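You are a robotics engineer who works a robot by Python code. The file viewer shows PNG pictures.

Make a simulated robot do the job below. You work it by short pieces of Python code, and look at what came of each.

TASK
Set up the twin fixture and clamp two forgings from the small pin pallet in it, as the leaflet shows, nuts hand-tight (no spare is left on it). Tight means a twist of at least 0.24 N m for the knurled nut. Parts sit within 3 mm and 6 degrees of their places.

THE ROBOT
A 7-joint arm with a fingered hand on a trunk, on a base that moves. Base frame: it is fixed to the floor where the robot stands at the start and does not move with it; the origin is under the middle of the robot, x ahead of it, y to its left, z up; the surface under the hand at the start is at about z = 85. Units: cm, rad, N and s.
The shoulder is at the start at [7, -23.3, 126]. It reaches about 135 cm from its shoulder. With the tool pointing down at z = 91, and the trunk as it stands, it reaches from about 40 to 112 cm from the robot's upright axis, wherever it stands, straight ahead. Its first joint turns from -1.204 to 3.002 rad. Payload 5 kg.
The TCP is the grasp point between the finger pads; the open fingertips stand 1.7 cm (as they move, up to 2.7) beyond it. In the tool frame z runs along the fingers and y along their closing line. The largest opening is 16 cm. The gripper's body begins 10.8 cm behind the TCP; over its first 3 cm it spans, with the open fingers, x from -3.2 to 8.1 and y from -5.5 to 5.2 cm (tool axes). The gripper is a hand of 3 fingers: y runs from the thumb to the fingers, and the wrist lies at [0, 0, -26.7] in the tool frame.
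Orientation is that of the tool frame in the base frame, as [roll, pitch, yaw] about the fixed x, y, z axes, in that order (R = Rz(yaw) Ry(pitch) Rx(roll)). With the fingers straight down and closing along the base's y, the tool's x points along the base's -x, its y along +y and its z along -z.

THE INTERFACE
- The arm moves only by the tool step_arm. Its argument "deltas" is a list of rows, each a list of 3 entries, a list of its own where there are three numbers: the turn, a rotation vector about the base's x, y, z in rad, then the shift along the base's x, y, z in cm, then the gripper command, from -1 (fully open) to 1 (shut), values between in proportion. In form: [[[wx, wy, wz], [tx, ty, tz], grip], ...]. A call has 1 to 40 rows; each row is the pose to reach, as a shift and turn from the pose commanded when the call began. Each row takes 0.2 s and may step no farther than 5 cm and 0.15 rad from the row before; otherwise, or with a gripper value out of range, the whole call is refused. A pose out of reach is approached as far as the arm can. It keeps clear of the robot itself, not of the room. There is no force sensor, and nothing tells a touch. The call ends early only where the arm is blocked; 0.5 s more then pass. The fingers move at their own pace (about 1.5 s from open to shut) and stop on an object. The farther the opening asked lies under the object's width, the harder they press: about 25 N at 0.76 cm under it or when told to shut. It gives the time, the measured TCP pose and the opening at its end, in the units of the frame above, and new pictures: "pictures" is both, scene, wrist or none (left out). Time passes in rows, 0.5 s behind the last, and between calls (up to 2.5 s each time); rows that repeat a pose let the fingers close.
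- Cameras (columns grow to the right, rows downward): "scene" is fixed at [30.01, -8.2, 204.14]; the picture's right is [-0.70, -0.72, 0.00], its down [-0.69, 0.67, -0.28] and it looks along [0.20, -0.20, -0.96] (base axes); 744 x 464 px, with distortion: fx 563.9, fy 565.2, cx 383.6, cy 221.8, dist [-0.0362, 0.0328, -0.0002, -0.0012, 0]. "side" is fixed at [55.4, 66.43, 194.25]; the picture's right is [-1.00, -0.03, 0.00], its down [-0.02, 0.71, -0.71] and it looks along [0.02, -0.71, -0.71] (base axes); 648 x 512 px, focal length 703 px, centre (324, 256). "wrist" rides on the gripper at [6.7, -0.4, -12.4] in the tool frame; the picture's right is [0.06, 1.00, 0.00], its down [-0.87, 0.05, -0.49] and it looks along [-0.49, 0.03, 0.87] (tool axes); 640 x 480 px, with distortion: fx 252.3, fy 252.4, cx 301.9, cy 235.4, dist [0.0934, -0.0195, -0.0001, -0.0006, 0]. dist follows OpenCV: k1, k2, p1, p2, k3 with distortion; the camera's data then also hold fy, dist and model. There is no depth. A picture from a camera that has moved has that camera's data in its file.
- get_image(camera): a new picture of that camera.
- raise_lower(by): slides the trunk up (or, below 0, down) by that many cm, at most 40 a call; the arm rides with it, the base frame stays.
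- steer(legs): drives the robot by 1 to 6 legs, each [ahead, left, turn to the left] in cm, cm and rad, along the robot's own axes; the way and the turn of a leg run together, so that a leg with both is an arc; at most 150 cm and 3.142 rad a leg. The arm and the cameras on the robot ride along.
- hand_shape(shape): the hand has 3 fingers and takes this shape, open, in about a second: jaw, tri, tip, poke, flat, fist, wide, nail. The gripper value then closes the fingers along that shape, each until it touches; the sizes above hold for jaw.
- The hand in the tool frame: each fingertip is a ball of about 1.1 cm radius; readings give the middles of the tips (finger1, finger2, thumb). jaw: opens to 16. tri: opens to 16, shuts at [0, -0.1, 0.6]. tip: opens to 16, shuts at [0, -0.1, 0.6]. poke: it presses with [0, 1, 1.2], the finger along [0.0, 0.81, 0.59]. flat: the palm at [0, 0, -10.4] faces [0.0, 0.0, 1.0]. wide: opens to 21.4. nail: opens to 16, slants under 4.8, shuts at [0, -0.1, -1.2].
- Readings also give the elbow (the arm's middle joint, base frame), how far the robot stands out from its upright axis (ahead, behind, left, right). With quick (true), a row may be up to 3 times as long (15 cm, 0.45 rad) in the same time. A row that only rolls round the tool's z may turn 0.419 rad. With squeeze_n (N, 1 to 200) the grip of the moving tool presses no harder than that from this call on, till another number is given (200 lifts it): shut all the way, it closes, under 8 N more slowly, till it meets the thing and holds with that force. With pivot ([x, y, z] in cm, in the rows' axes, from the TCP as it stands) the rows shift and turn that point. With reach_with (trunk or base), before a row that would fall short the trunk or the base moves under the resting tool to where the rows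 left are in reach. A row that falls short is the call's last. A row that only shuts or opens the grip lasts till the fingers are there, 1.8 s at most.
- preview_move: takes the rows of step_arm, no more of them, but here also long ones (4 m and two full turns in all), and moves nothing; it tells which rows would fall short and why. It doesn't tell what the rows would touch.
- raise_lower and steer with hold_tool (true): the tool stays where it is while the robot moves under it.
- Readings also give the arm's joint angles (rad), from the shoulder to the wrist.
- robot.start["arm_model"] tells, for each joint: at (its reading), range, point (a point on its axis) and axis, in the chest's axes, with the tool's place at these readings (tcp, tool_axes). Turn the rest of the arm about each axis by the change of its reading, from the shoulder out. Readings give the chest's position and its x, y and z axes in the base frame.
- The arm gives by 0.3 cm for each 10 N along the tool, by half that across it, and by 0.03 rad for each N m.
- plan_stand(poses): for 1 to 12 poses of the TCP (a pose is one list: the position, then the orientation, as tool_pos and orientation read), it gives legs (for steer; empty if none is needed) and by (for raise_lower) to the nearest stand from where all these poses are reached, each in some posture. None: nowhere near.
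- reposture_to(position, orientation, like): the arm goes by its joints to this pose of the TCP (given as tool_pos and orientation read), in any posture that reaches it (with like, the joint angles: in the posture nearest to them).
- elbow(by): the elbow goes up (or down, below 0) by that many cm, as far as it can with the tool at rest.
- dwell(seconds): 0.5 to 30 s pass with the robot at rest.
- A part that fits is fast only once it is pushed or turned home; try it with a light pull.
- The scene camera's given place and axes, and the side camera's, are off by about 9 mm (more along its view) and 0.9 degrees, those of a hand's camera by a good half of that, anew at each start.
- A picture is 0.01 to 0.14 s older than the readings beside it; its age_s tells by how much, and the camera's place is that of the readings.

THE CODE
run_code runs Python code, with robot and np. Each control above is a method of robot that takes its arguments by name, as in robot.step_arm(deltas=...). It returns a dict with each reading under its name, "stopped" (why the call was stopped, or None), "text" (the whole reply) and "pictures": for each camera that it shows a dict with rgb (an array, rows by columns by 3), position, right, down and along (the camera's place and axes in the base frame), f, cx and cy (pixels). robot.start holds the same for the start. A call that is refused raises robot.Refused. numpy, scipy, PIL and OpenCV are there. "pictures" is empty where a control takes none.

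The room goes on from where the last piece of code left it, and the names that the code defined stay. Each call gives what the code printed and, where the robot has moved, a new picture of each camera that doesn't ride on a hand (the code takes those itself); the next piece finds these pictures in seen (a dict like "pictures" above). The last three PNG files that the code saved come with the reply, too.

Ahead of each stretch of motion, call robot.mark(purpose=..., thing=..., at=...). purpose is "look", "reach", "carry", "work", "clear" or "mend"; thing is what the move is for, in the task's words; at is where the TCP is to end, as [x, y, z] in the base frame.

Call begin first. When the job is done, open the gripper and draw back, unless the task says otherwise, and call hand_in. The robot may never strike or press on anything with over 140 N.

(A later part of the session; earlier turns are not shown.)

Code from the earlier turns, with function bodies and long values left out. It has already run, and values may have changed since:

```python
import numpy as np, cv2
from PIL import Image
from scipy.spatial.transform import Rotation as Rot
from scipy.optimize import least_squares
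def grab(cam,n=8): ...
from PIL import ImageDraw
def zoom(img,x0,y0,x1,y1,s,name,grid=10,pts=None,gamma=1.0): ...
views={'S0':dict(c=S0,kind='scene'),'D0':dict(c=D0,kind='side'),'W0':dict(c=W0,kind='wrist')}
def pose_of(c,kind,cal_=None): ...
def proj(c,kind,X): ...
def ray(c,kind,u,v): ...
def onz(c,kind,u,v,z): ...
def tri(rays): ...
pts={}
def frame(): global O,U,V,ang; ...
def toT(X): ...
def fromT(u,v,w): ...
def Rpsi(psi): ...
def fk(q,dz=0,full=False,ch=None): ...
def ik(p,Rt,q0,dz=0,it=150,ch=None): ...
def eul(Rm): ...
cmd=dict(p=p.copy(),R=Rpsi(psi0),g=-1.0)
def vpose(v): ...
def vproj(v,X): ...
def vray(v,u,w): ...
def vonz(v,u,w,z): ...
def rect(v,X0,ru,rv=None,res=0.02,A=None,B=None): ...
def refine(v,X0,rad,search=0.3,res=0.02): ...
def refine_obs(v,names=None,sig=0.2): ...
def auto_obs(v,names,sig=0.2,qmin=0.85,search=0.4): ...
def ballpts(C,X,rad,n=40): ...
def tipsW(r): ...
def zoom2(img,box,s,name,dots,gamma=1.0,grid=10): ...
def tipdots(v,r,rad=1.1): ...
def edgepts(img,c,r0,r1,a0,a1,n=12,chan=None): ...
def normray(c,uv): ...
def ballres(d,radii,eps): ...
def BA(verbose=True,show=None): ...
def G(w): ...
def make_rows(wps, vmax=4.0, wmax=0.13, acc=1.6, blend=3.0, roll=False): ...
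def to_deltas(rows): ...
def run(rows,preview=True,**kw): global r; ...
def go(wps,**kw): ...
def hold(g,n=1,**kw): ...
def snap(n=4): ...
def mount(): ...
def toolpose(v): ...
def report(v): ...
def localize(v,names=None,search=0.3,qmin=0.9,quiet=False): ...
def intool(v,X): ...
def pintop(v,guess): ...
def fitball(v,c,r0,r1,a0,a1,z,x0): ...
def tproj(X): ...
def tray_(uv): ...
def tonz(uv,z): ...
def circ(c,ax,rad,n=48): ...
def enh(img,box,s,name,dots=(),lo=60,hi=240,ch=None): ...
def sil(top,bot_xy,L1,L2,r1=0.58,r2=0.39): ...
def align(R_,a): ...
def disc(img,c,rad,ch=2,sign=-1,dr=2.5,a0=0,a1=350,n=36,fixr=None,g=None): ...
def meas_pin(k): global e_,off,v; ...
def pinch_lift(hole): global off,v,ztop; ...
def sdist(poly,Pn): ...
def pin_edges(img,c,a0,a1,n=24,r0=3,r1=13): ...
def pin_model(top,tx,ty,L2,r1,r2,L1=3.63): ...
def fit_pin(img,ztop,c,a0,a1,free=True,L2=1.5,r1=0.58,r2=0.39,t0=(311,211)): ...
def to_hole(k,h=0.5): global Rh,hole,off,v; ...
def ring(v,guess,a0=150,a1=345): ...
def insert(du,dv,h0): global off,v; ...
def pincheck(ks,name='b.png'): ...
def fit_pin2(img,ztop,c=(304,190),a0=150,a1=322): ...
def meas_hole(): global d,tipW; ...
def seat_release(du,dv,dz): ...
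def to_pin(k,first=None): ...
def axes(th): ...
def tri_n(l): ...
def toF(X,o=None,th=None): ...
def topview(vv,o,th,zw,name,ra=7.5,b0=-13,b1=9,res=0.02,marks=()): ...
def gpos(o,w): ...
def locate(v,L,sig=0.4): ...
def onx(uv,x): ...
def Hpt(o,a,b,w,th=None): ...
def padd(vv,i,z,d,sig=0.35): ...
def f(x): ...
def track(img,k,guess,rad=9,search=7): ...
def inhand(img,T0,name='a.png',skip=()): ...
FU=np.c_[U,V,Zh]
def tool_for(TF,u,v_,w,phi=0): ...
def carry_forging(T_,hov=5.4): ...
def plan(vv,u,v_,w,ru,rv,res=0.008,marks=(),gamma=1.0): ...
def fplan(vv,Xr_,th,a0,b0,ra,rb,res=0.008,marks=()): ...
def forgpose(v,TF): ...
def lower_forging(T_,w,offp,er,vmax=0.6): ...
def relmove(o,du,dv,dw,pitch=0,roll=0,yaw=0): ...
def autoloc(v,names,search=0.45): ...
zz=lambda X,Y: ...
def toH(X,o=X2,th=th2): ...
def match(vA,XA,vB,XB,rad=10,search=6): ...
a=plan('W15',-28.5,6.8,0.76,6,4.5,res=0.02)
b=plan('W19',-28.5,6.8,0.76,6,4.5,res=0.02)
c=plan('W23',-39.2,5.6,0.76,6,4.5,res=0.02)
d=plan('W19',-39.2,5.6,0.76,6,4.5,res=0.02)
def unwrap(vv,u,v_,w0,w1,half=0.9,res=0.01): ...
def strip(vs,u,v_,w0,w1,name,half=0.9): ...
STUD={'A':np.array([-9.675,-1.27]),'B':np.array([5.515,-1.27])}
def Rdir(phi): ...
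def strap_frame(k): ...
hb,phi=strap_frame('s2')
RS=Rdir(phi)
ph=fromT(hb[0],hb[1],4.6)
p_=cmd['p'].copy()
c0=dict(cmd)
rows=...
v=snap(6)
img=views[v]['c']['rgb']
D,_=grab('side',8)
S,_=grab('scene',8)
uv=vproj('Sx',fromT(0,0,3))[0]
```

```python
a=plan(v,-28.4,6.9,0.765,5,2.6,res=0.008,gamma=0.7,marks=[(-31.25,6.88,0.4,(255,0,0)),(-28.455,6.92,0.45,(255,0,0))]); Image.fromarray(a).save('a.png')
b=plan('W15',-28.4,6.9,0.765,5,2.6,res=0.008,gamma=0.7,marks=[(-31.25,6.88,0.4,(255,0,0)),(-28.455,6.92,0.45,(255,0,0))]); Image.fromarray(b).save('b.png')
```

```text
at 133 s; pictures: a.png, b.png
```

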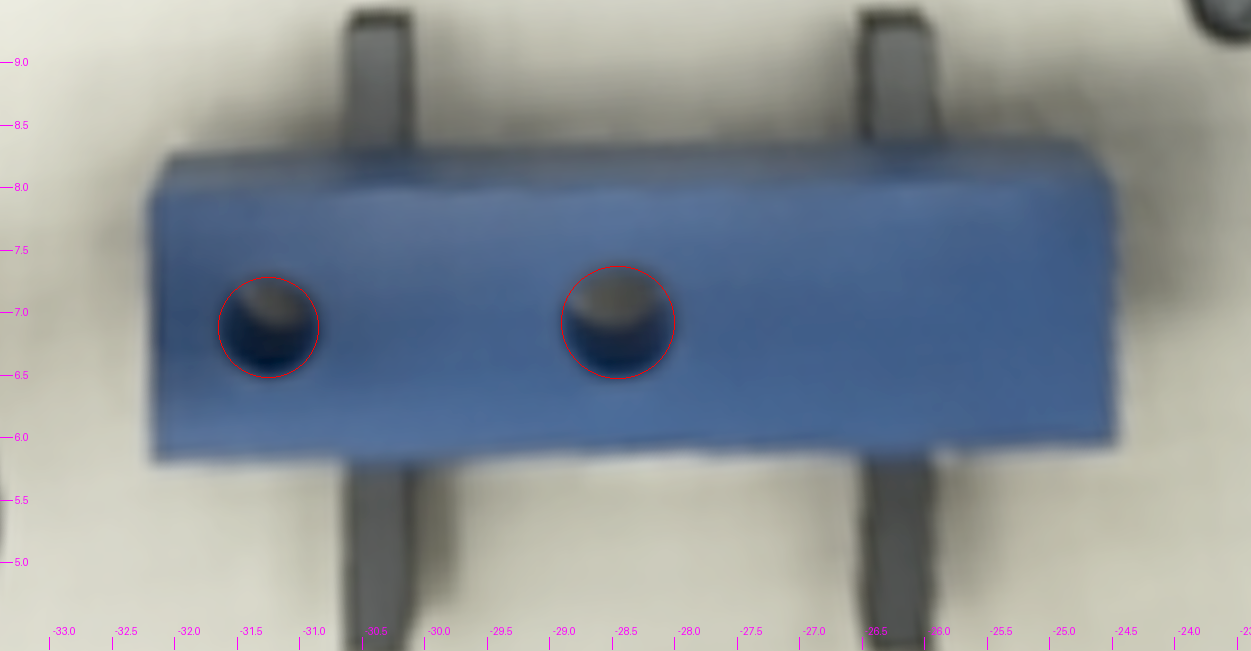

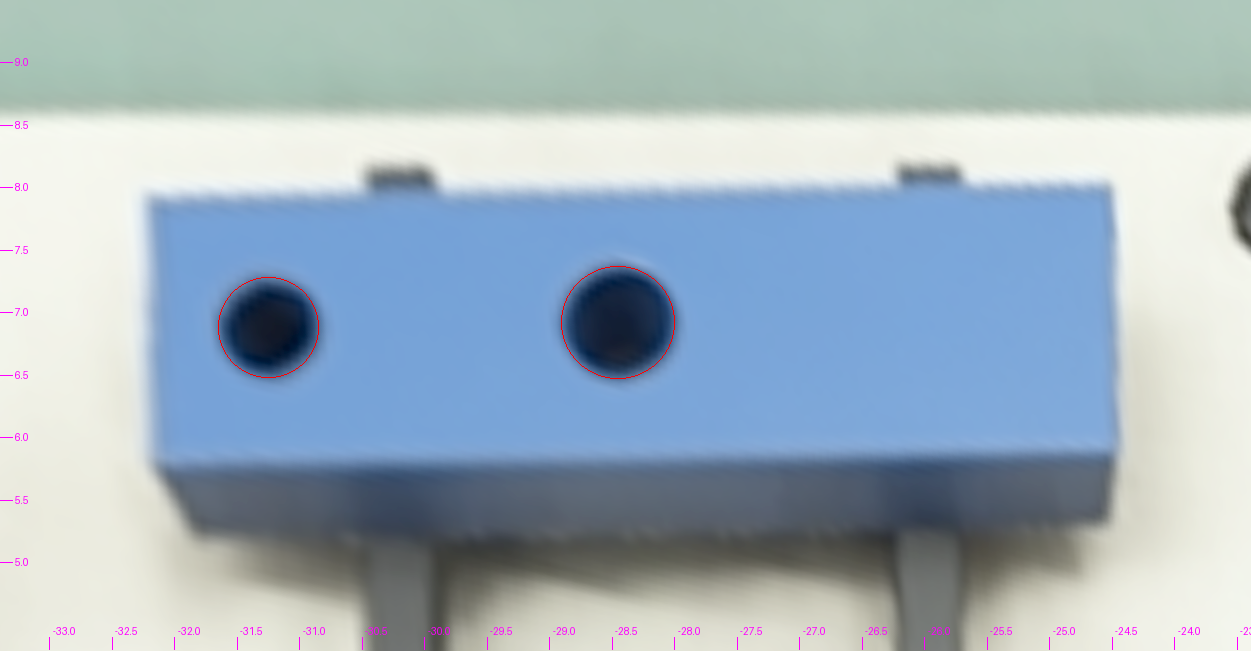

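```python
pg=fromT(hb[0],hb[1],0.92)-np.array([0.03,-0.01,0.07])
robot.mark(purpose='reach',thing='strap',at=[float(a) for a in pg])
rows=make_rows([(pg,RS,G(8.3))],vmax=1.0,acc=0.4,blend=0.5)
rows+=[(pg,RS,G(7.6)),(pg,RS,1.0),(pg,RS,1.0)]
run(rows,squeeze_n=200)
v=snap(6); img=views[v]['c']['rgb']
off=localize(v,['T1','T2','T3','T4','F1','F4','s1a','s1b'])
zoom(img,170,130,450,310,4.5,'a.png',gamma=0.7)
a=plan(v,-28.4,6.9,0.765,5,2.6,res=0.008,gamma=0.7,marks=[(-31.25,6.88,0.4,(255,0,0)),(-28.455,6.92,0.45,(255,0,0))]); Image.fromarray(a).save('b.png')
```

```text
t 135.3 stopped None pos [72.25, -18.51, 87.9] err [-0.08  0.01 -0.07] [ 0.004  0.004 -0.001] w 7.01 tips [[1.48, 4.69, 0.55], [-1.51, 4.6, 0.54], [-0.01, -4.59, 0.49]] q [1.461, 0.572, -1.962, 1.419, -1.11, -0.028, -1.625]
W45 [('F1', np.float64(0.92)), ('s1a', np.float64(0.99))] res [-0.    0.05 -0.    0.02] e [ 0.0023  0.0007 -0.0007 -0.1394  0.103   0.0404]
W45 tool [ 72.34 -18.45  88.02] minus cmd [0.01 0.07 0.05] [ 0.0064  0.0046 -0.0019] minus reading [0.09 0.06 0.12]
at 135 s; pictures: scene, side, a.png, b.png
```

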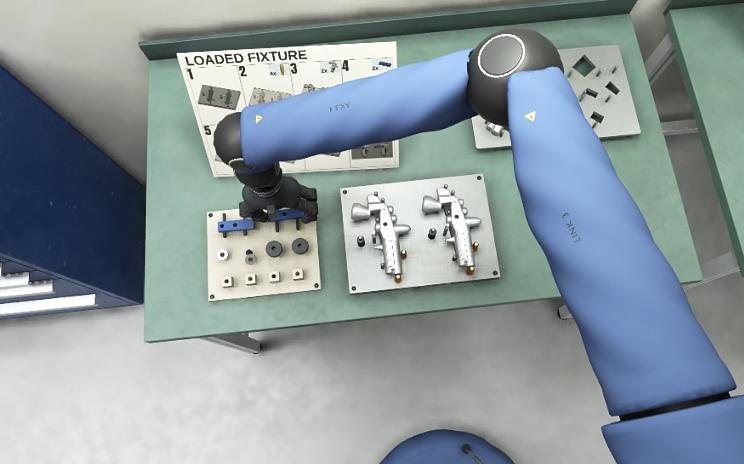

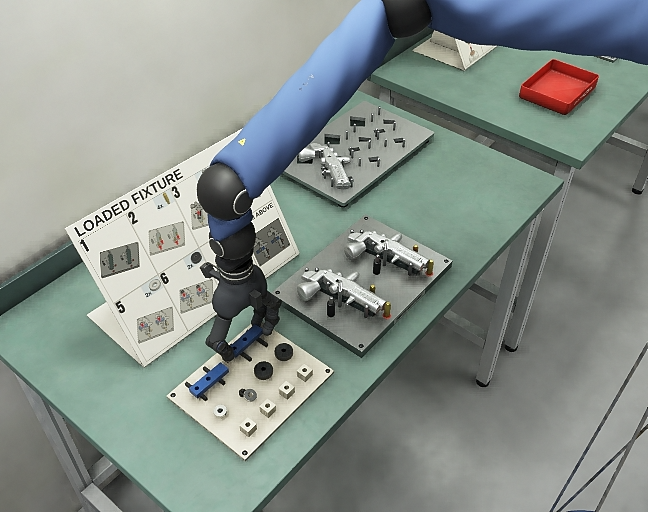

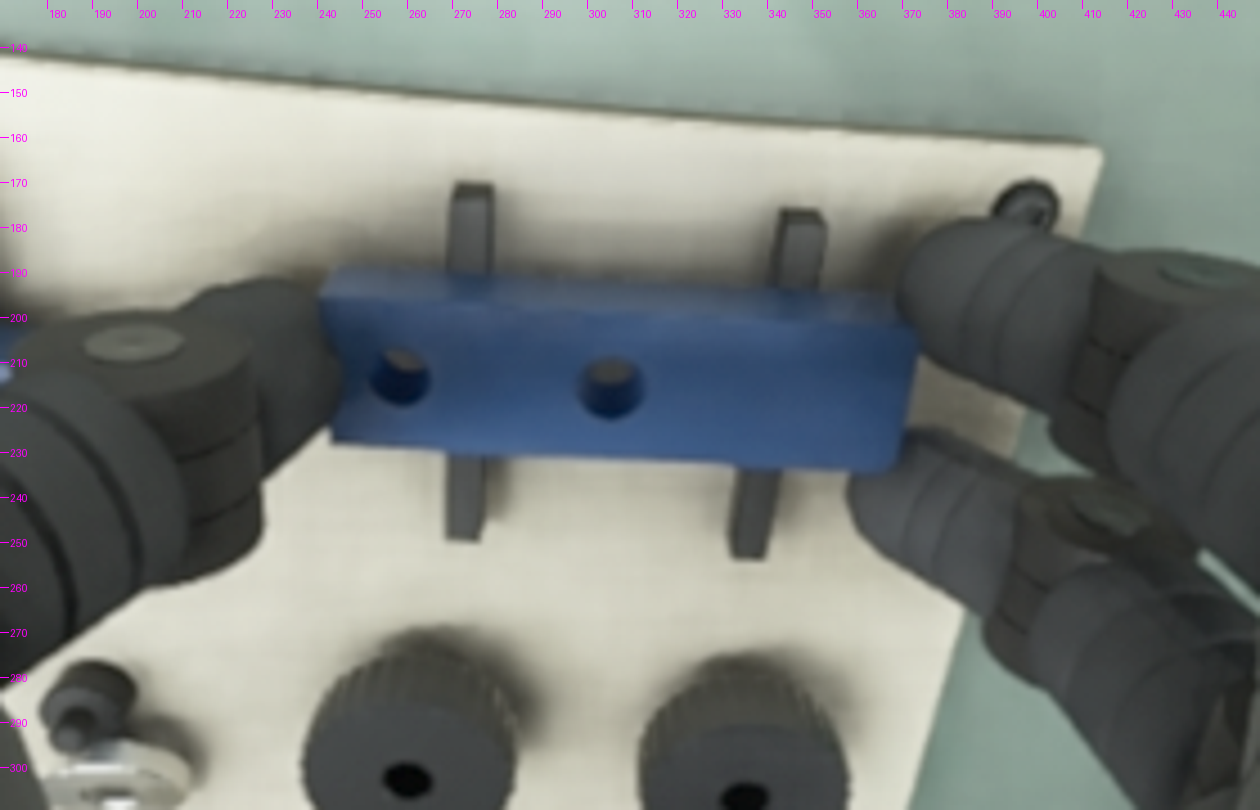

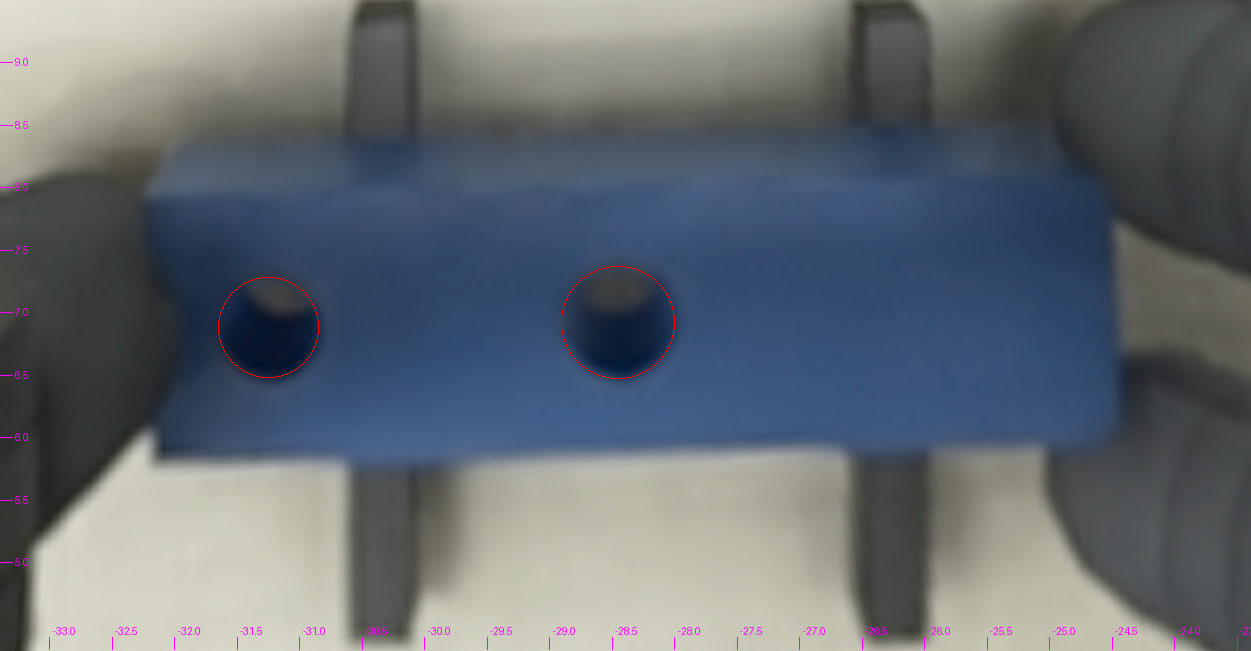

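```python
p_,R_=toolpose(v)
Rs0=R_.T@Rot.from_rotvec([0,0,phi+0.004]).as_matrix()@FU; ts0=R_.T@(fromT(-28.45,6.94,0.765)-p_)
TS=(Rs0,ts0); print(ts0.round(2),np.degrees(Rot.from_matrix(Rs0).as_euler('xyz')).round(1))
# strap model: origin = top centre of the stud hole; x along the strap to the nose, y away, z up
def strap_pts():
    P=[];N=[];K=[]
    for x in np.arange(-3.3,3.3,0.3):
        P.append([x,-1.065,0]);N.append([0,-1,0]);K.append('near')
        P.append([x,1.065,-1.1]);N.append([0,1,0]);K.append('farb')
    for y in np.arange(-0.35,0.6,0.2): P.append([3.97,y,0]);N.append([1,0,0]);K.append('nose')
    for cx,rr,kk in((0,0.45,'h0'),(-2.8,0.39,'h1')):
        for a in np.radians(np.arange(160,381,20)): P.append([cx+rr*np.cos(a),rr*np.sin(a),0]);N.append([np.cos(a),np.sin(a),0]);K.append(kk)
    return np.array(P),np.array(N,float),np.array(K)
def edgefit(img,T0,P,N,K,chan,prior,rng=(3,1.5,1.2),sig=0.35):
    Rf,tf=T0; im=img.astype(np.float32)
    for rg in rng:
        uv=tproj((Rf@P.T).T+tf); uv2=tproj((Rf@(P+0.02*N).T).T+tf); T_=np.cross(N,[0,0,1]); uv3=tproj((Rf@(P+0.02*T_).T).T+tf)
        tt=uv3-uv; tt/=np.linalg.norm(tt,axis=1)[:,None]; nn=np.c_[tt[:,1],-tt[:,0]]; nn*=np.sign(((uv2-uv)*nn).sum(1))[:,None]
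        s=np.arange(-rg-1,rg+1.01,0.1); Q=(uv[:,None]+s[None,:,None]*nn[:,None]).astype(np.float32)
        pr=cv2.remap(cv2.GaussianBlur(im,(0,0),0.5),Q[...,0],Q[...,1],cv2.INTER_CUBIC)
        d=np.zeros(len(P)); q=np.zeros(len(P))
        for i in range(len(P)):
            g=pr[i]@np.array(chan[K[i]],np.float32); gr=g[10:]-g[:-10]; sm=(s[10:]+s[:-10])/2; j=gr.argmax(); w_=np.clip(gr-0.6*gr[j],0,None)*(abs(sm-sm[j])<1.2); d[i]=(w_@sm)/max(w_.sum(),1e-6); q[i]=gr[j]
        ob=uv+d[:,None]*nn; ok=q>3
        def f(x):
            R2=Rot.from_rotvec(x[:3]).as_matrix()@Rf; t2=tf+x[3:]
            return np.r_[((tproj((R2@P.T).T+t2)-ob)*nn).sum(1)[ok]/sig,Rot.from_matrix(R2@T0[0].T).as_rotvec()/prior[:3],(t2-T0[1])/prior[3:]]
        so=least_squares(f,np.zeros(6),loss='soft_l1'); Rf=Rot.from_rotvec(so.x[:3]).as_matrix()@Rf; tf=tf+so.x[3:]
    res=so.fun[:-6]*sig
    print({k:(int((K[ok]==k).sum()),round(float(res[K[ok]==k].mean()),2),round(float(res[K[ok]==k].std()),2)) for k in set(K[ok])})
    print('t',tf.round(3),'drot deg',np.degrees(Rot.from_matrix(Rf@T0[0].T).as_rotvec()).round(2),'sd',np.sqrt(np.diag(np.linalg.inv(so.jac.T@so.jac))).round(3))
    return (Rf,tf),ob[ok]
SP=strap_pts(); SCH={'near':(1,0,-1),'farb':(1,0,-1),'nose':(1,0,-1),'h0':(.2,.5,.5),'h1':(.2,.5,.5)}
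TS1,ob=edgefit(img,TS,*SP,SCH,np.array([0.01,0.02,0.03,0.2,0.2,0.1]))
def strap_tool(TS,uv_,wtop,phi_=0):
    Rw=Rot.from_rotvec([0,0,phi_]).as_matrix()@FU; Rt=Rw@TS[0].T; return fromT(uv_[0],uv_[1],wtop)-Rt@TS[1],Rt
ph,Rt=strap_tool(TS,STUD['A'],8.85); ph=ph-np.array([0.04,0,0.06]); Rt=Rot.from_rotvec([-0.003,-0.002,0]).as_matrix()@Rt
p_=cmd['p'].copy()
robot.mark(purpose='carry',thing='strap',at=[float(a) for a in ph-[0,0,4.2]])
go([(p_+[0,0,1.5],RS,1.0),(np.r_[(p_+0.2*(ph-p_))[:2],O[2]+10.3],RS,1.0),(np.r_[ph[:2],O[2]+10.3],Rt,1.0),(ph,Rt,1.0)],vmax=3.4,acc=0.7,blend=2.5)
v=snap(6); img=views[v]['c']['rgb']
off=localize(v,['T1','T2','T3','T4','F1','F2','F3','F4','s1a','s1b'])
TS2,ob=edgefit(img,TS1,*SP,SCH,np.array([0.02,0.03,0.03,0.2,0.2,0.1]))
zoom2(img,(190,140,430,300),5,'a.png',ob)
Image.fromarray(img).resize((1280,960),Image.BICUBIC).save('b.png')
```

```text
[0.09 0.06 0.13] [-179.6    0.1   89.7]
{np.str_('h1'): (12, -0.04, 0.45), np.str_('nose'): (5, 0.27, 0.2), np.str_('farb'): (22, -0.24, 0.15), np.str_('h0'): (12, 0.08, 0.22), np.str_('near'): (22, -0.29, 0.28)}
t [0.106 0.071 0.055] drot deg [ 0.55  2.21 -0.04] sd [0.01  0.021 0.005 0.02  0.008 0.03 ]
t 138.4 stopped None pos [54.22, -28.14, 96.01] err [ 0.03 -0.12 -0.04] [0.003 0.003 0.001] w 7.0 tips [[1.48, 4.69, 0.55], [-1.46, 4.5, 0.65], [-0.01, -4.59, 0.49]] q [1.562, 0.937, -1.97, 1.95, -1.19, -0.152, -1.48]
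W46 [('F4', np.float64(0.94))] res [0.05 0.01] e [ 0.0003 -0.0013  0.0002 -0.0392 -0.028  -0.0005]
W46 tool [ 54.18 -28.    95.99] minus cmd [-0.01  0.02 -0.05] [0.0025 0.0031 0.0017] minus reading [-0.04  0.14 -0.02]
{np.str_('h1'): (12, 0.08, 0.43), np.str_('nose'): (5, 0.11, 0.17), np.str_('farb'): (22, -0.07, 0.2), np.str_('h0'): (12, -0.07, 0.12), np.str_('near'): (22, -0.06, 0.21)}
t [0.127 0.061 0.069] drot deg [ 0.56  0.07 -0.16] sd [0.01  0.017 0.005 0.017 0.007 0.026]
at 138 s; pictures: scene, side, a.png, b.png
```

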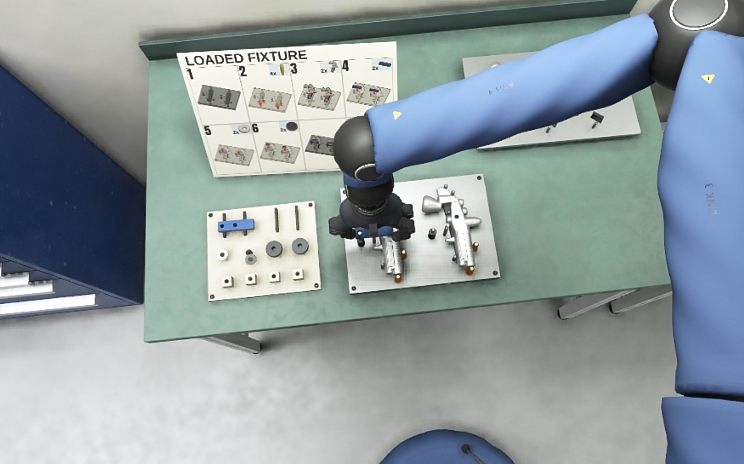

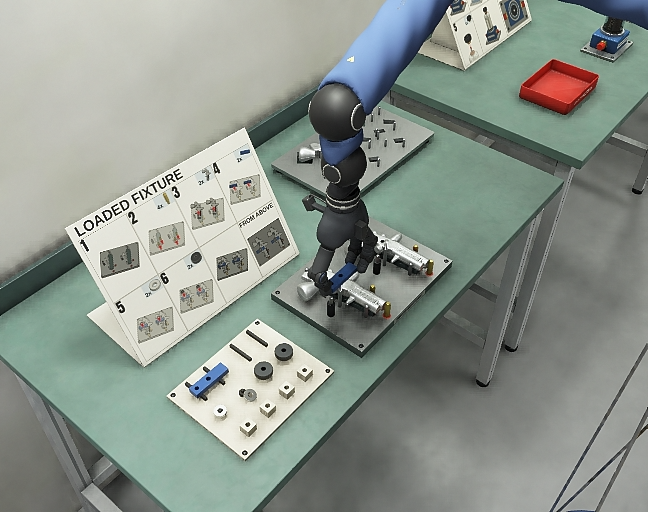

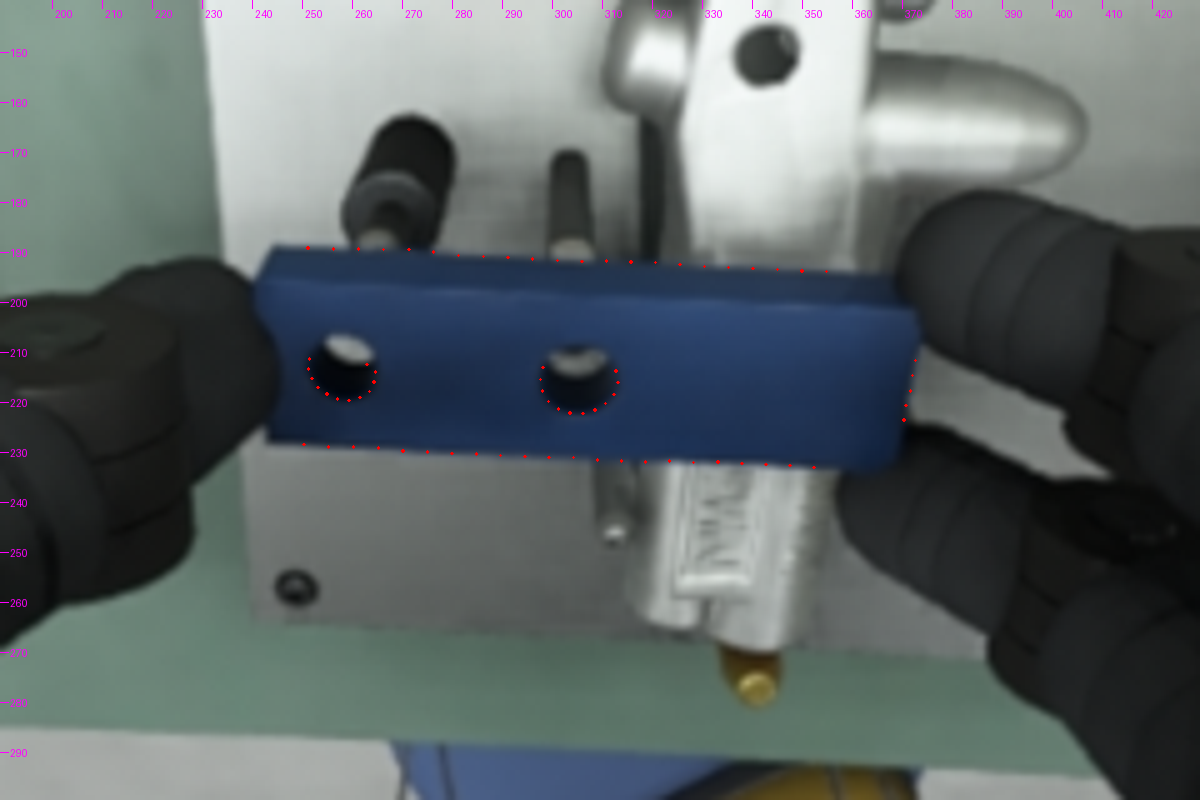

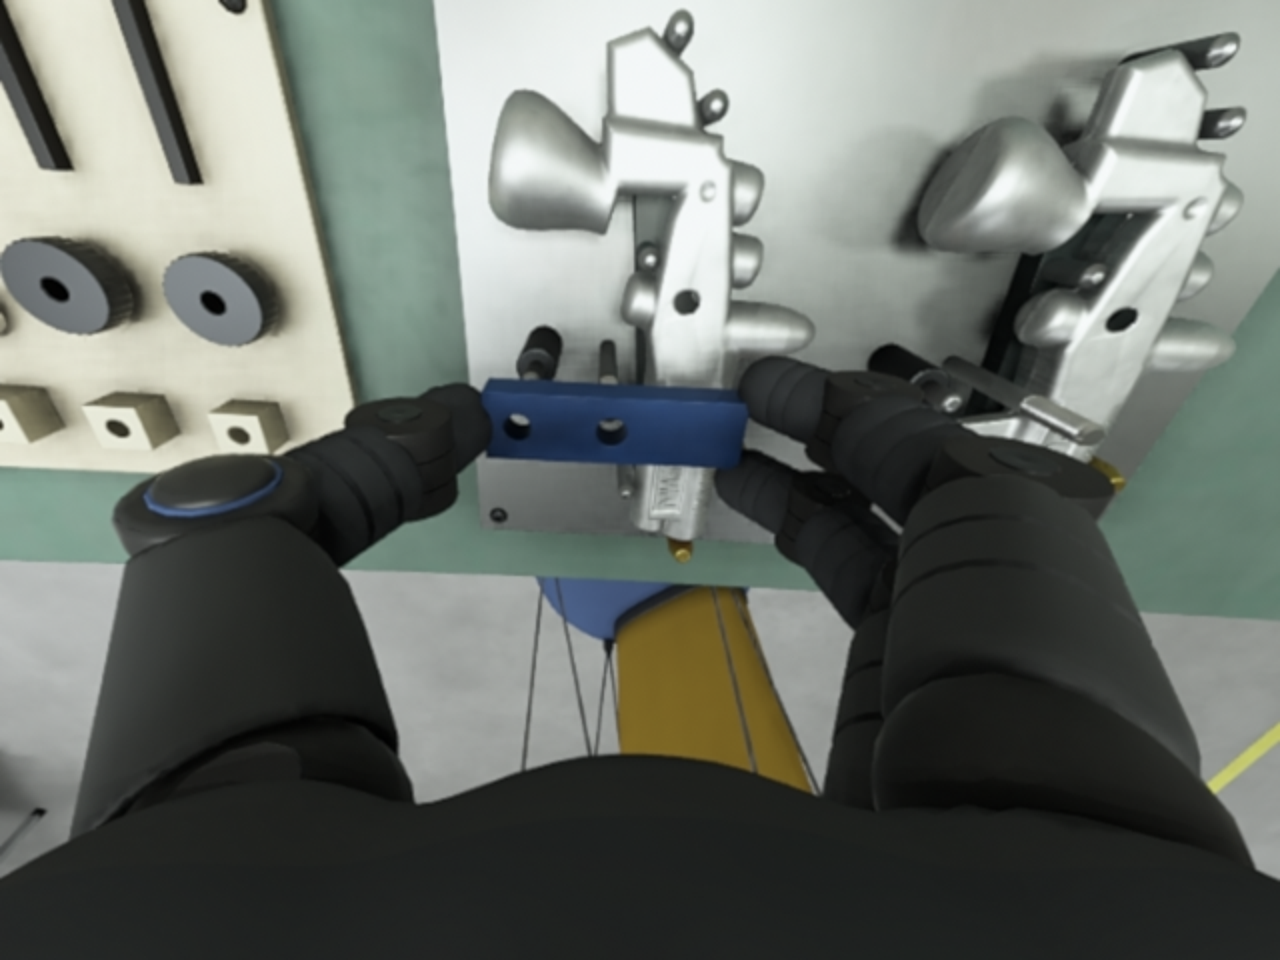

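```python
pts['PA1']=pts['HA1']+[0,0,3.65]; pts['PA2']=pts['HA2']+[0,0,3.65]; pts['PB1']=pts['HB1']+[0,0,3.65]; pts['PB2']=pts['HB2']+[0,0,3.65]
pts['SA']=fromT(*STUD['A'],7.17); pts['SB']=fromT(*STUD['B'],7.17)
def multi(v,spec,search=0.3,qmin=0.8):
    views[v]['e']=np.zeros(6); L=[]
    for k,rad in spec.items():
        uv=vproj(v,pts[k])[0]
        if not(8<uv[0]<632 and 8<uv[1]<400): continue
        X,q=refine(v,pts[k],rad,search); uo=vproj(v,X)[0]; print(k,round(q,2),uo.round(1),(uo-uv).round(1),end='; ')
        if q>qmin and np.linalg.norm(X-pts[k])<1.1*search: L.append((pts[k],uo))
    print(); return L
L=multi(v,{'F4':0.68,'n1':0.65,'n2':0.65,'PA2':0.45,'SB':0.36,'T2':0.68})
off=locate(v,L,0.3)
def strappose(v,TS):
    p_,R_=toolpose(v); o=p_+R_@TS[1]; Rw=R_@TS[0]
    print('hole top',toT(o).round(3),'bottom',toT(o+Rw@[0,0,-1.1]).round(3),'heel bottom',toT(o+Rw@[-2.8,0,-1.1]).round(3),'rot',np.degrees(FU.T@Rot.from_matrix(Rw@FU.T).as_rotvec()).round(2)); return o,Rw
o,Rw=strappose(v,TS); strappose(v,TS2)
mk=[vproj(v,fromT(STUD['A'][0]+0.3*np.cos(a),STUD['A'][1]+0.3*np.sin(a),7.17))[0] for a in np.arange(0,6.28,0.4)]+[vproj(v,fromT(STUD['A'][0]+s,STUD['A'][1],w))[0] for s in(-.34,.34) for w in (0,1,2,3,4)]
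mk+=[vproj(v,fromT(-12.475+0.75*np.cos(a),-1.27+0.75*np.sin(a),3.25))[0] for a in np.arange(0,6.28,0.4)]
zoom2(img,(240,155,330,235),13,'a.png',np.array(mk))
```

```text
F4 0.94 [248.9 257.2] [-0.8 -0.2]; n1 0.98 [ 27.  144.3] [-0.4  0.3]; n2 0.99 [106.2 151.2] [-1.1  0.4]; PA2 0.83 [346.6 282.1] [4.3 4.2]; SB 0.65 [546.5 218.2] [0.2 1.5]; 
res [ 0.1  0.1 -0.2  0.   0.3 -0.1] [ 0.    -0.    -0.001 -0.03  -0.091  0.051]
W46 tool [ 54.2  -28.05  96.04] minus cmd [ 0.01 -0.03 -0.  ] [0.0028 0.0027 0.0003] minus reading [-0.02  0.09  0.03]
hole top [-9.631 -1.274  8.789] bottom [-9.631 -1.275  7.689] heel bottom [-12.431  -1.276   7.687] rot [-0.03 -0.03  0.02]
hole top [-9.627 -1.232  8.849] bottom [-9.647 -1.189  7.75 ] heel bottom [-12.447  -1.2     7.801] rot [2.26 1.06 0.2 ]
at 138 s; pictures: a.png
```

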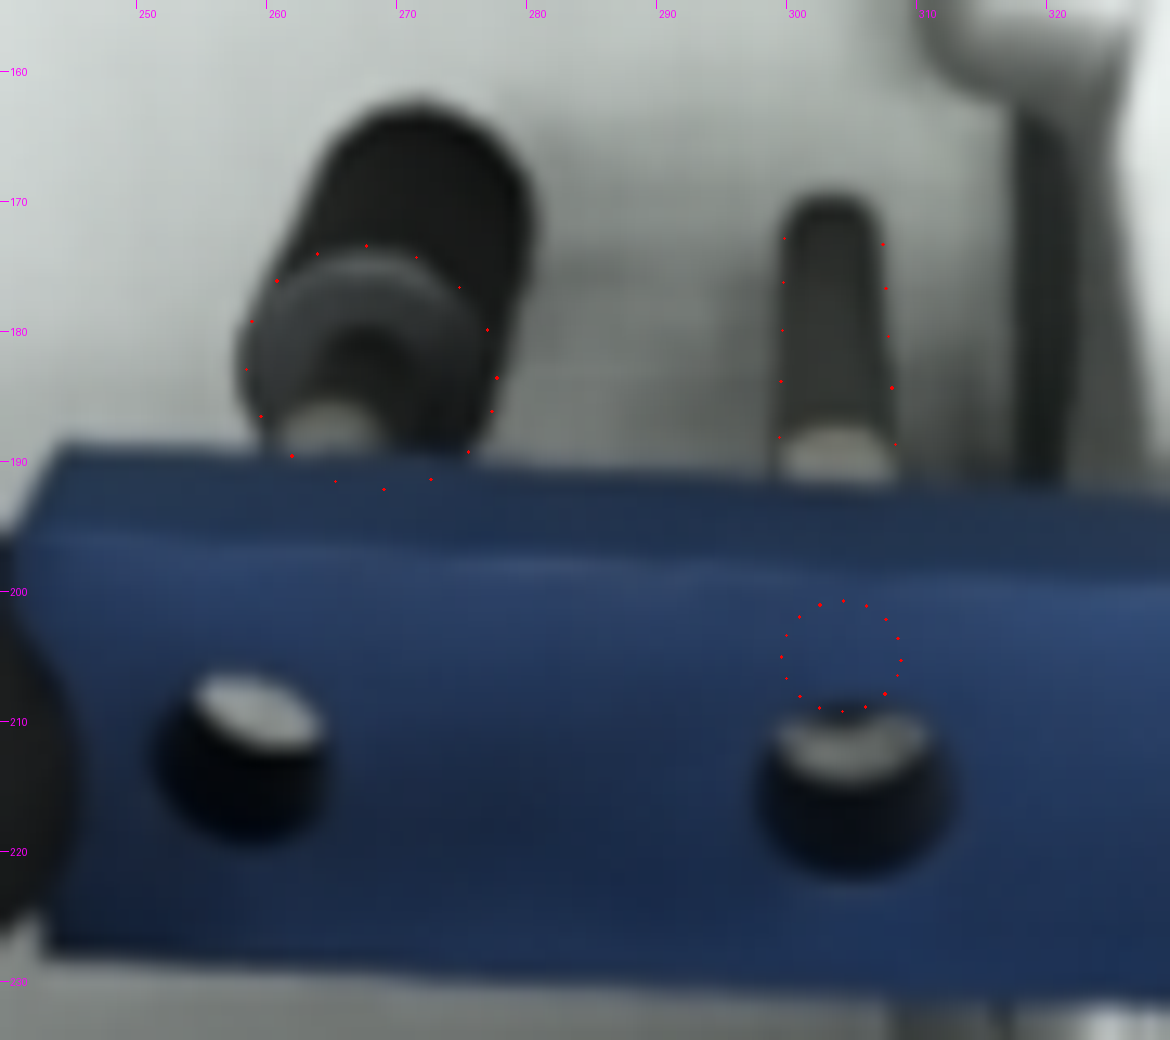

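```python
p_=cmd['p'].copy(); sh=-0.065*U-0.01*V
robot.mark(purpose='carry',thing='strap',at=[float(a) for a in p_+sh-[0,0,4.2]])
run([(p_+sh*s-[0,0,h],cmd['R'],1.0) for s,h in ((0.8,0.12),(1,0.3),(1,0.5),(1,0.7),(1,0.9),(1,1.1))])
v=snap(6); img=views[v]['c']['rgb']
L=multi(v,{'F4':0.68,'n1':0.65,'n2':0.65,'T2':0.68}); off=locate(v,L,0.3)
TS3,ob=edgefit(img,TS1,*SP,SCH,np.array([0.02,0.03,0.03,0.2,0.2,0.1]))
o,Rw=strappose(v,TS)
zoom2(img,(230,155,380,245),8,'a.png',np.array([vproj(v,pts['SA'])[0]]))
```

```text
t 140.1 stopped None pos [54.2, -27.95, 95.01] err [-0.02  0.01  0.06] [0.004 0.002 0.001] w 6.99 tips [[1.48, 4.69, 0.55], [-1.46, 4.5, 0.65], [-0.01, -4.59, 0.49]] q [1.546, 0.932, -1.972, 1.941, -1.178, -0.162, -1.487]
F4 0.92 [247.8 262.5] [-1.2 -1.2]; n1 0.98 [ 15.1 146.2] [-0.5 -0.6]; n2 0.99 [ 98.2 153.2] [-1.2 -0.6]; 
res [ 0.2  0.2 -0.2 -0.   0.2 -0.1] [ 0.001 -0.    -0.001 -0.069 -0.1    0.111]
W47 tool [ 54.19 -27.96  95.  ] minus cmd [-0.03  0.01  0.05] [0.004  0.0008 0.0002] minus reading [-0.01 -0.01 -0.01]
{np.str_('h1'): (12, 0.06, 0.44), np.str_('nose'): (5, 0.21, 0.29), np.str_('farb'): (22, -0.15, 0.28), np.str_('h0'): (12, -0.12, 0.25), np.str_('near'): (22, -0.12, 0.23)}
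t [0.135 0.062 0.068] drot deg [ 0.9   0.25 -0.07] sd [0.011 0.018 0.005 0.017 0.008 0.028]
hole top [-9.702 -1.339  7.744] bottom [-9.704 -1.339  6.644] heel bottom [-12.504  -1.34    6.648] rot [0.02 0.09 0.01]
at 140 s; pictures: scene, side, a.png
```

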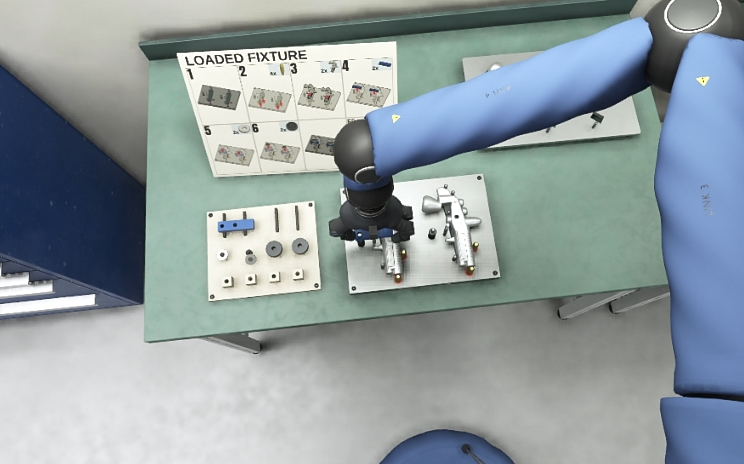

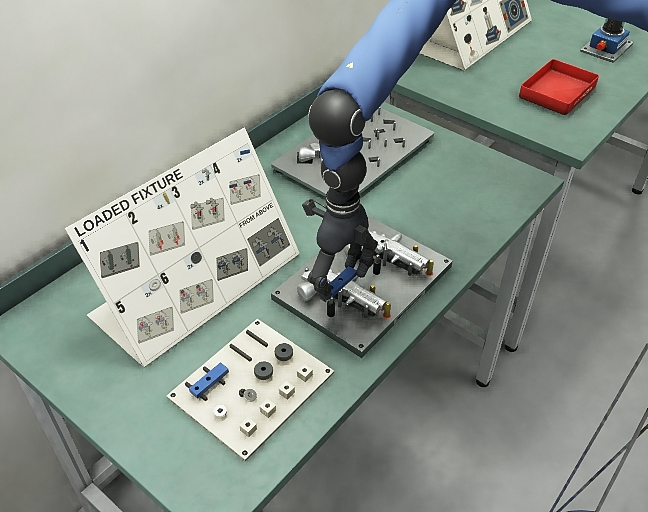

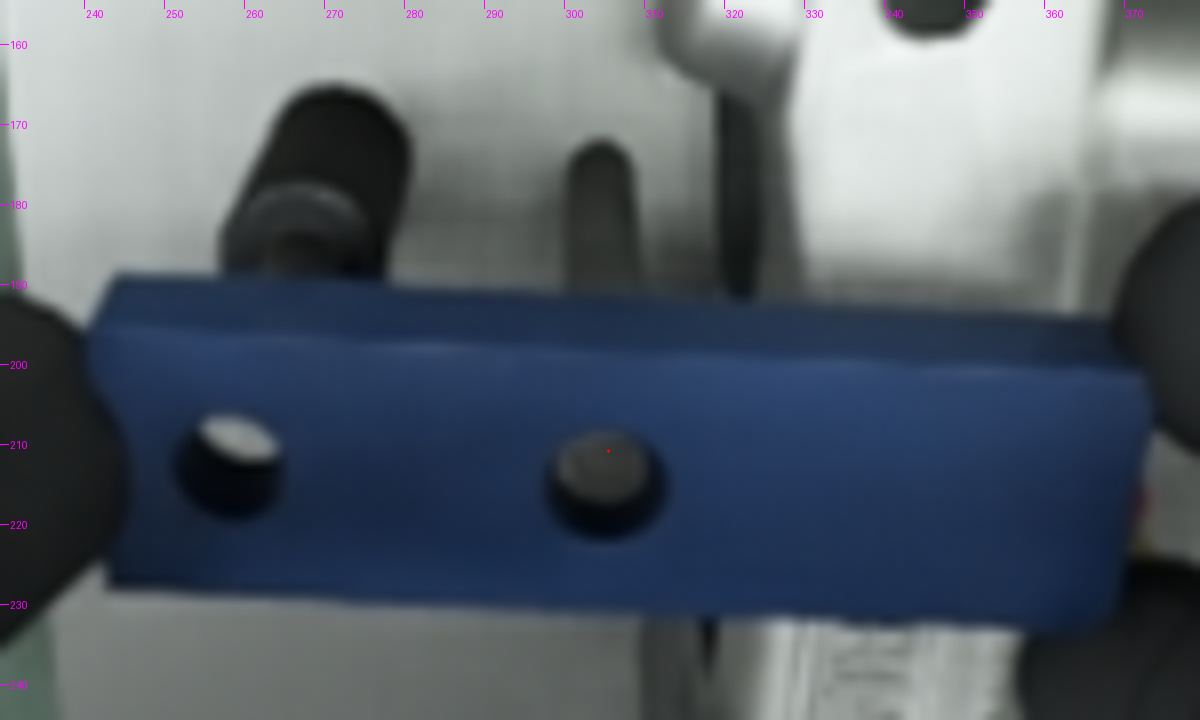

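```python
p_=cmd['p'].copy(); sh=0.01*U+0.045*V
robot.mark(purpose='carry',thing='strap',at=[float(a) for a in p_+sh-[0,0,3.15]])
run([(p_+sh*s-[0,0,h],cmd['R'],1.0) for s,h in ((0.5,0.2),(1,0.55),(1,0.95),(1,1.35),(1,1.7),(1,2.0),(1,2.3),(1,2.6),(1,2.85),(1,3.05),(1,3.15))])
v=snap(6); img=views[v]['c']['rgb']
L=multi(v,{'F4':0.68,'n1':0.65,'n2':0.65,'T2':0.68}); off=locate(v,L,0.3)
TS3,ob=edgefit(img,TS1,*SP,SCH,np.array([0.02,0.03,0.03,0.2,0.2,0.1]))
o,Rw=strappose(v,TS)
zoom2(img,(200,135,420,275),6,'a.png',np.array([vproj(v,pts['SA'])[0]]))
D,_=grab('side',8); views['Dx']=dict(c=D,kind='side')
uv=vproj('Dx',fromT(-9,-1,3))[0]
zoom(D['rgb'],int(uv[0])-40,int(uv[1])-40,int(uv[0])+40,int(uv[1])+30,12,'b.png',gamma=0.7)
```

```text
t 142.4 stopped None pos [54.34, -28.05, 92.09] err [ 0.09 -0.05  0.29] [-0.005  0.004  0.   ] w 7.0 tips [[1.48, 4.69, 0.55], [-1.46, 4.5, 0.65], [-0.01, -4.59, 0.49]] q [1.504, 0.915, -1.979, 1.904, -1.152, -0.187, -1.504]
F4 0.86 [242.  281.4] [ 0.5 -1.7]; n2 0.99 [ 67.3 164.1] [ 2.  -1.1]; 
res [ 0.1  0.2 -0.  -0.1] [ 0.002  0.001  0.    -0.008  0.009  0.135]
W48 tool [ 54.26 -27.98  92.17] minus cmd [0.01 0.02 0.37] [-0.0028  0.0051 -0.0004] minus reading [-0.08  0.07  0.08]
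{np.str_('h1'): (12, -0.62, 0.31), np.str_('nose'): (5, 0.03, 0.35), np.str_('farb'): (22, 0.03, 0.38), np.str_('h0'): (7, -0.36, 1.2), np.str_('near'): (20, 0.01, 0.24)}
t [0.162 0.105 0.018] drot deg [2.89 0.76 0.81] sd [0.015 0.028 0.008 0.026 0.017 0.035]
hole top [-9.73  -1.27   4.914] bottom [-9.723 -1.268  3.814] heel bottom [-12.523  -1.267   3.796] rot [ 0.07 -0.37 -0.02]
at 142 s; pictures: scene, side, a.png, b.png
```

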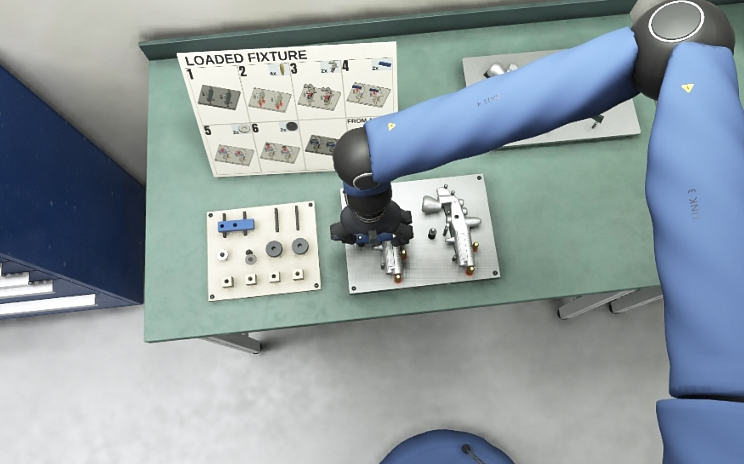

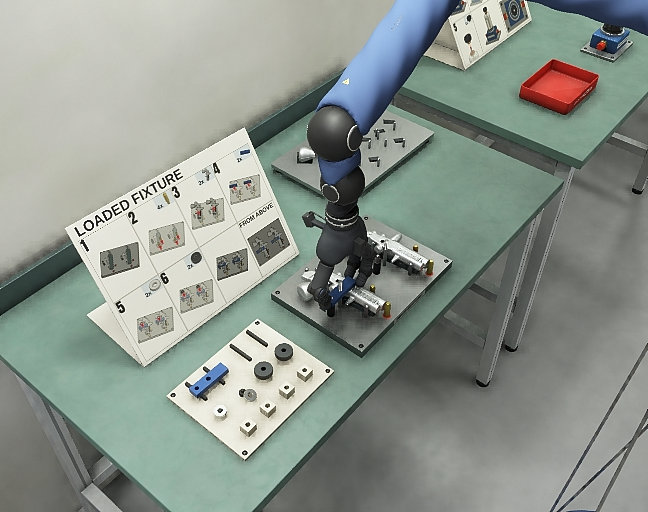

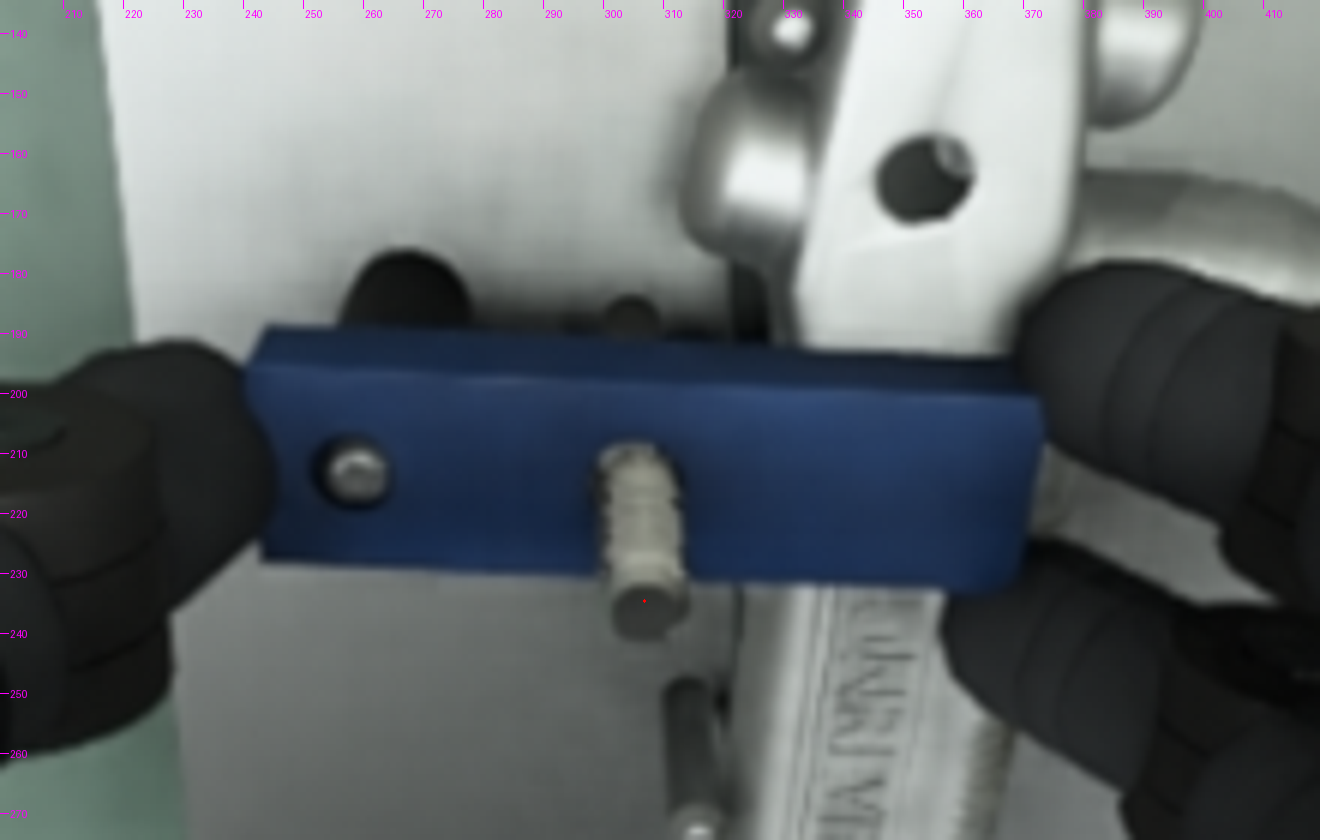

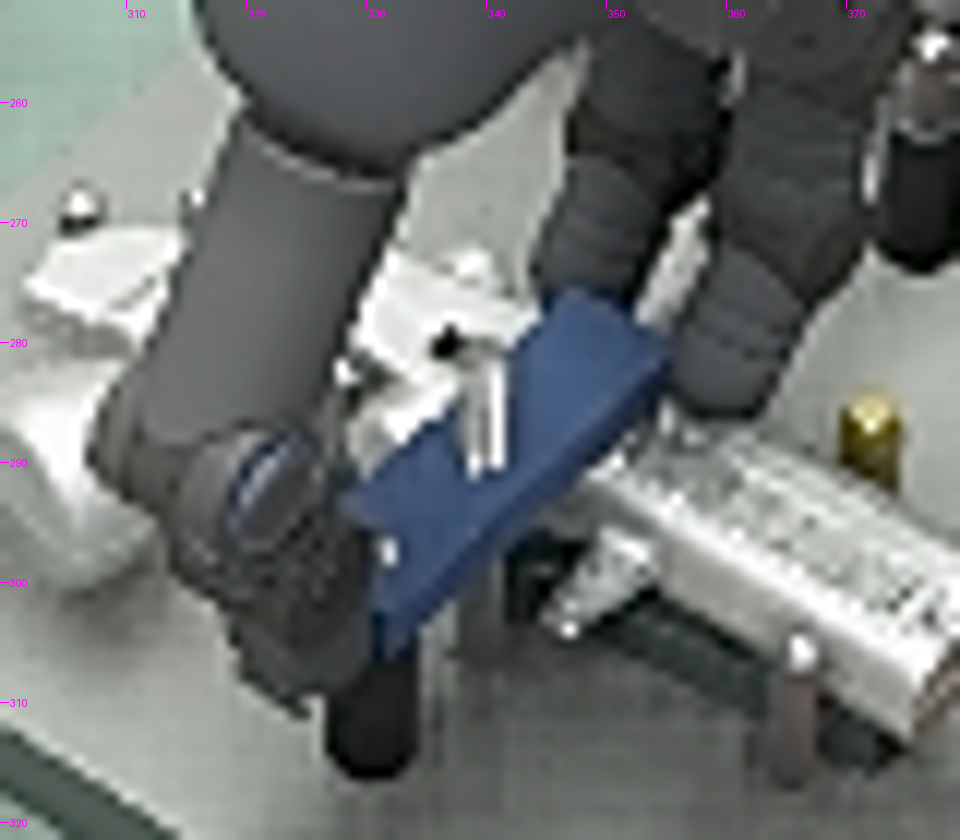

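```python
p_=cmd['p'].copy(); R_=cmd['R']
robot.mark(purpose='clear',thing='strap',at=[float(p_[0]),float(p_[1]),float(O[2]+10)])
hb,phi=strap_frame('s1'); RS=Rdir(phi); ph=fromT(hb[0],hb[1],4.2); print(hb,np.degrees(phi))
run([(p_+[0,0,0.33],R_,1.0),(p_+[0,0,0.33],R_,G(8.3))],preview=False)
robot.mark(purpose='reach',thing='second strap',at=[float(ph[0]),float(ph[1]),float(O[2]+1.1)])
go([(np.r_[p_[:2],O[2]+10.6],R_,G(8.3)),(fromT(-35.5,4.8,9.5),RS,G(8.3)),(ph+[0,0,1.5],RS,G(8.3)),(ph,RS,G(8.3))],vmax=4.0,acc=0.9,blend=1.8)
v=snap(6); img=views[v]['c']['rgb']
L=multi(v,{'T1':0.68,'T2':0.68,'T3':0.68,'T4':0.68,'n1':0.65,'n2':0.65,'F1':0.68}); off=locate(v,L,0.3)
Image.fromarray(img).resize((1280,960),Image.BICUBIC).save('a.png')
a=plan(v,hb[0],hb[1],0.765,5,2.6,res=0.008,gamma=0.7,marks=[(*toT(pts['s1a'])[:2],0.4,(255,0,0)),(*hb[:2],0.45,(255,0,0))]); Image.fromarray(a).save('b.png')
D,_=grab('side',8); views['Dx']=dict(c=D,kind='side')
uv=vproj('Dx',fromT(-9,-1,3))[0]
mk=np.array([vproj('Dx',fromT(STUD['A'][0]+x,STUD['A'][1]+y,w))[0] for x,y,w in((-3.74,-1.065,4.35),(-3.74,1.065,4.35),(3.97,-1.065,4.35),(3.97,1.065,4.35),(-3.74,-1.065,3.25),(3.97,-1.065,3.25),(0,0,7.17))])
zoom(D['rgb'],int(uv[0])-40,int(uv[1])-35,int(uv[0])+45,int(uv[1])+35,12,'c.png',gamma=0.7,pts=mk)
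```

```text
[-39.25424028   5.6280047    0.76400596] -1.2450101740882904
t 143.9 stopped None pos [54.33, -27.91, 92.25] err [0.08 0.09 0.12] [-0.002  0.002  0.001] w 8.42 tips [[1.55, 5.48, 0.7], [-1.51, 5.24, 0.62], [0.04, -5.28, 0.53]] q [1.504, 0.916, -1.977, 1.908, -1.148, -0.185, -1.506]
t 147.2 stopped None pos [78.0, -9.39, 91.35] err [-0.08 -0.12  0.03] [0.002 0.002 0.001] w 8.33 tips [[1.44, 5.37, 0.68], [-1.51, 5.24, 0.62], [0.04, -5.28, 0.53]] q [1.47, 0.4, -1.92, 1.246, -1.168, 0.028, -1.578]
T1 0.98 [222.5 135.4] [-0.2 -0.9]; T2 0.97 [546.7 145.6] [-0.4 -1.3]; T3 0.89 [454.7 325.9] [ 0.7 -3.1]; T4 0.97 [242.  319.3] [-0.  -0.8]; n1 0.67 [403.2 267.9] [ 5.5 -2.5]; n2 0.99 [469.3 276.5] [1.7 3. ]; 
res [-0.  -0.1  0.   0.1  0.1  0. ] [ 0.001 -0.    -0.001 -0.036  0.013  0.039]
W49 tool [78.09 -9.27 91.32] minus cmd [ 0.01 -0.   -0.  ] [ 0.0044  0.0013 -0.0002] minus reading [ 0.09  0.12 -0.03]
at 147 s; pictures: scene, side, a.png, b.png, c.png
```

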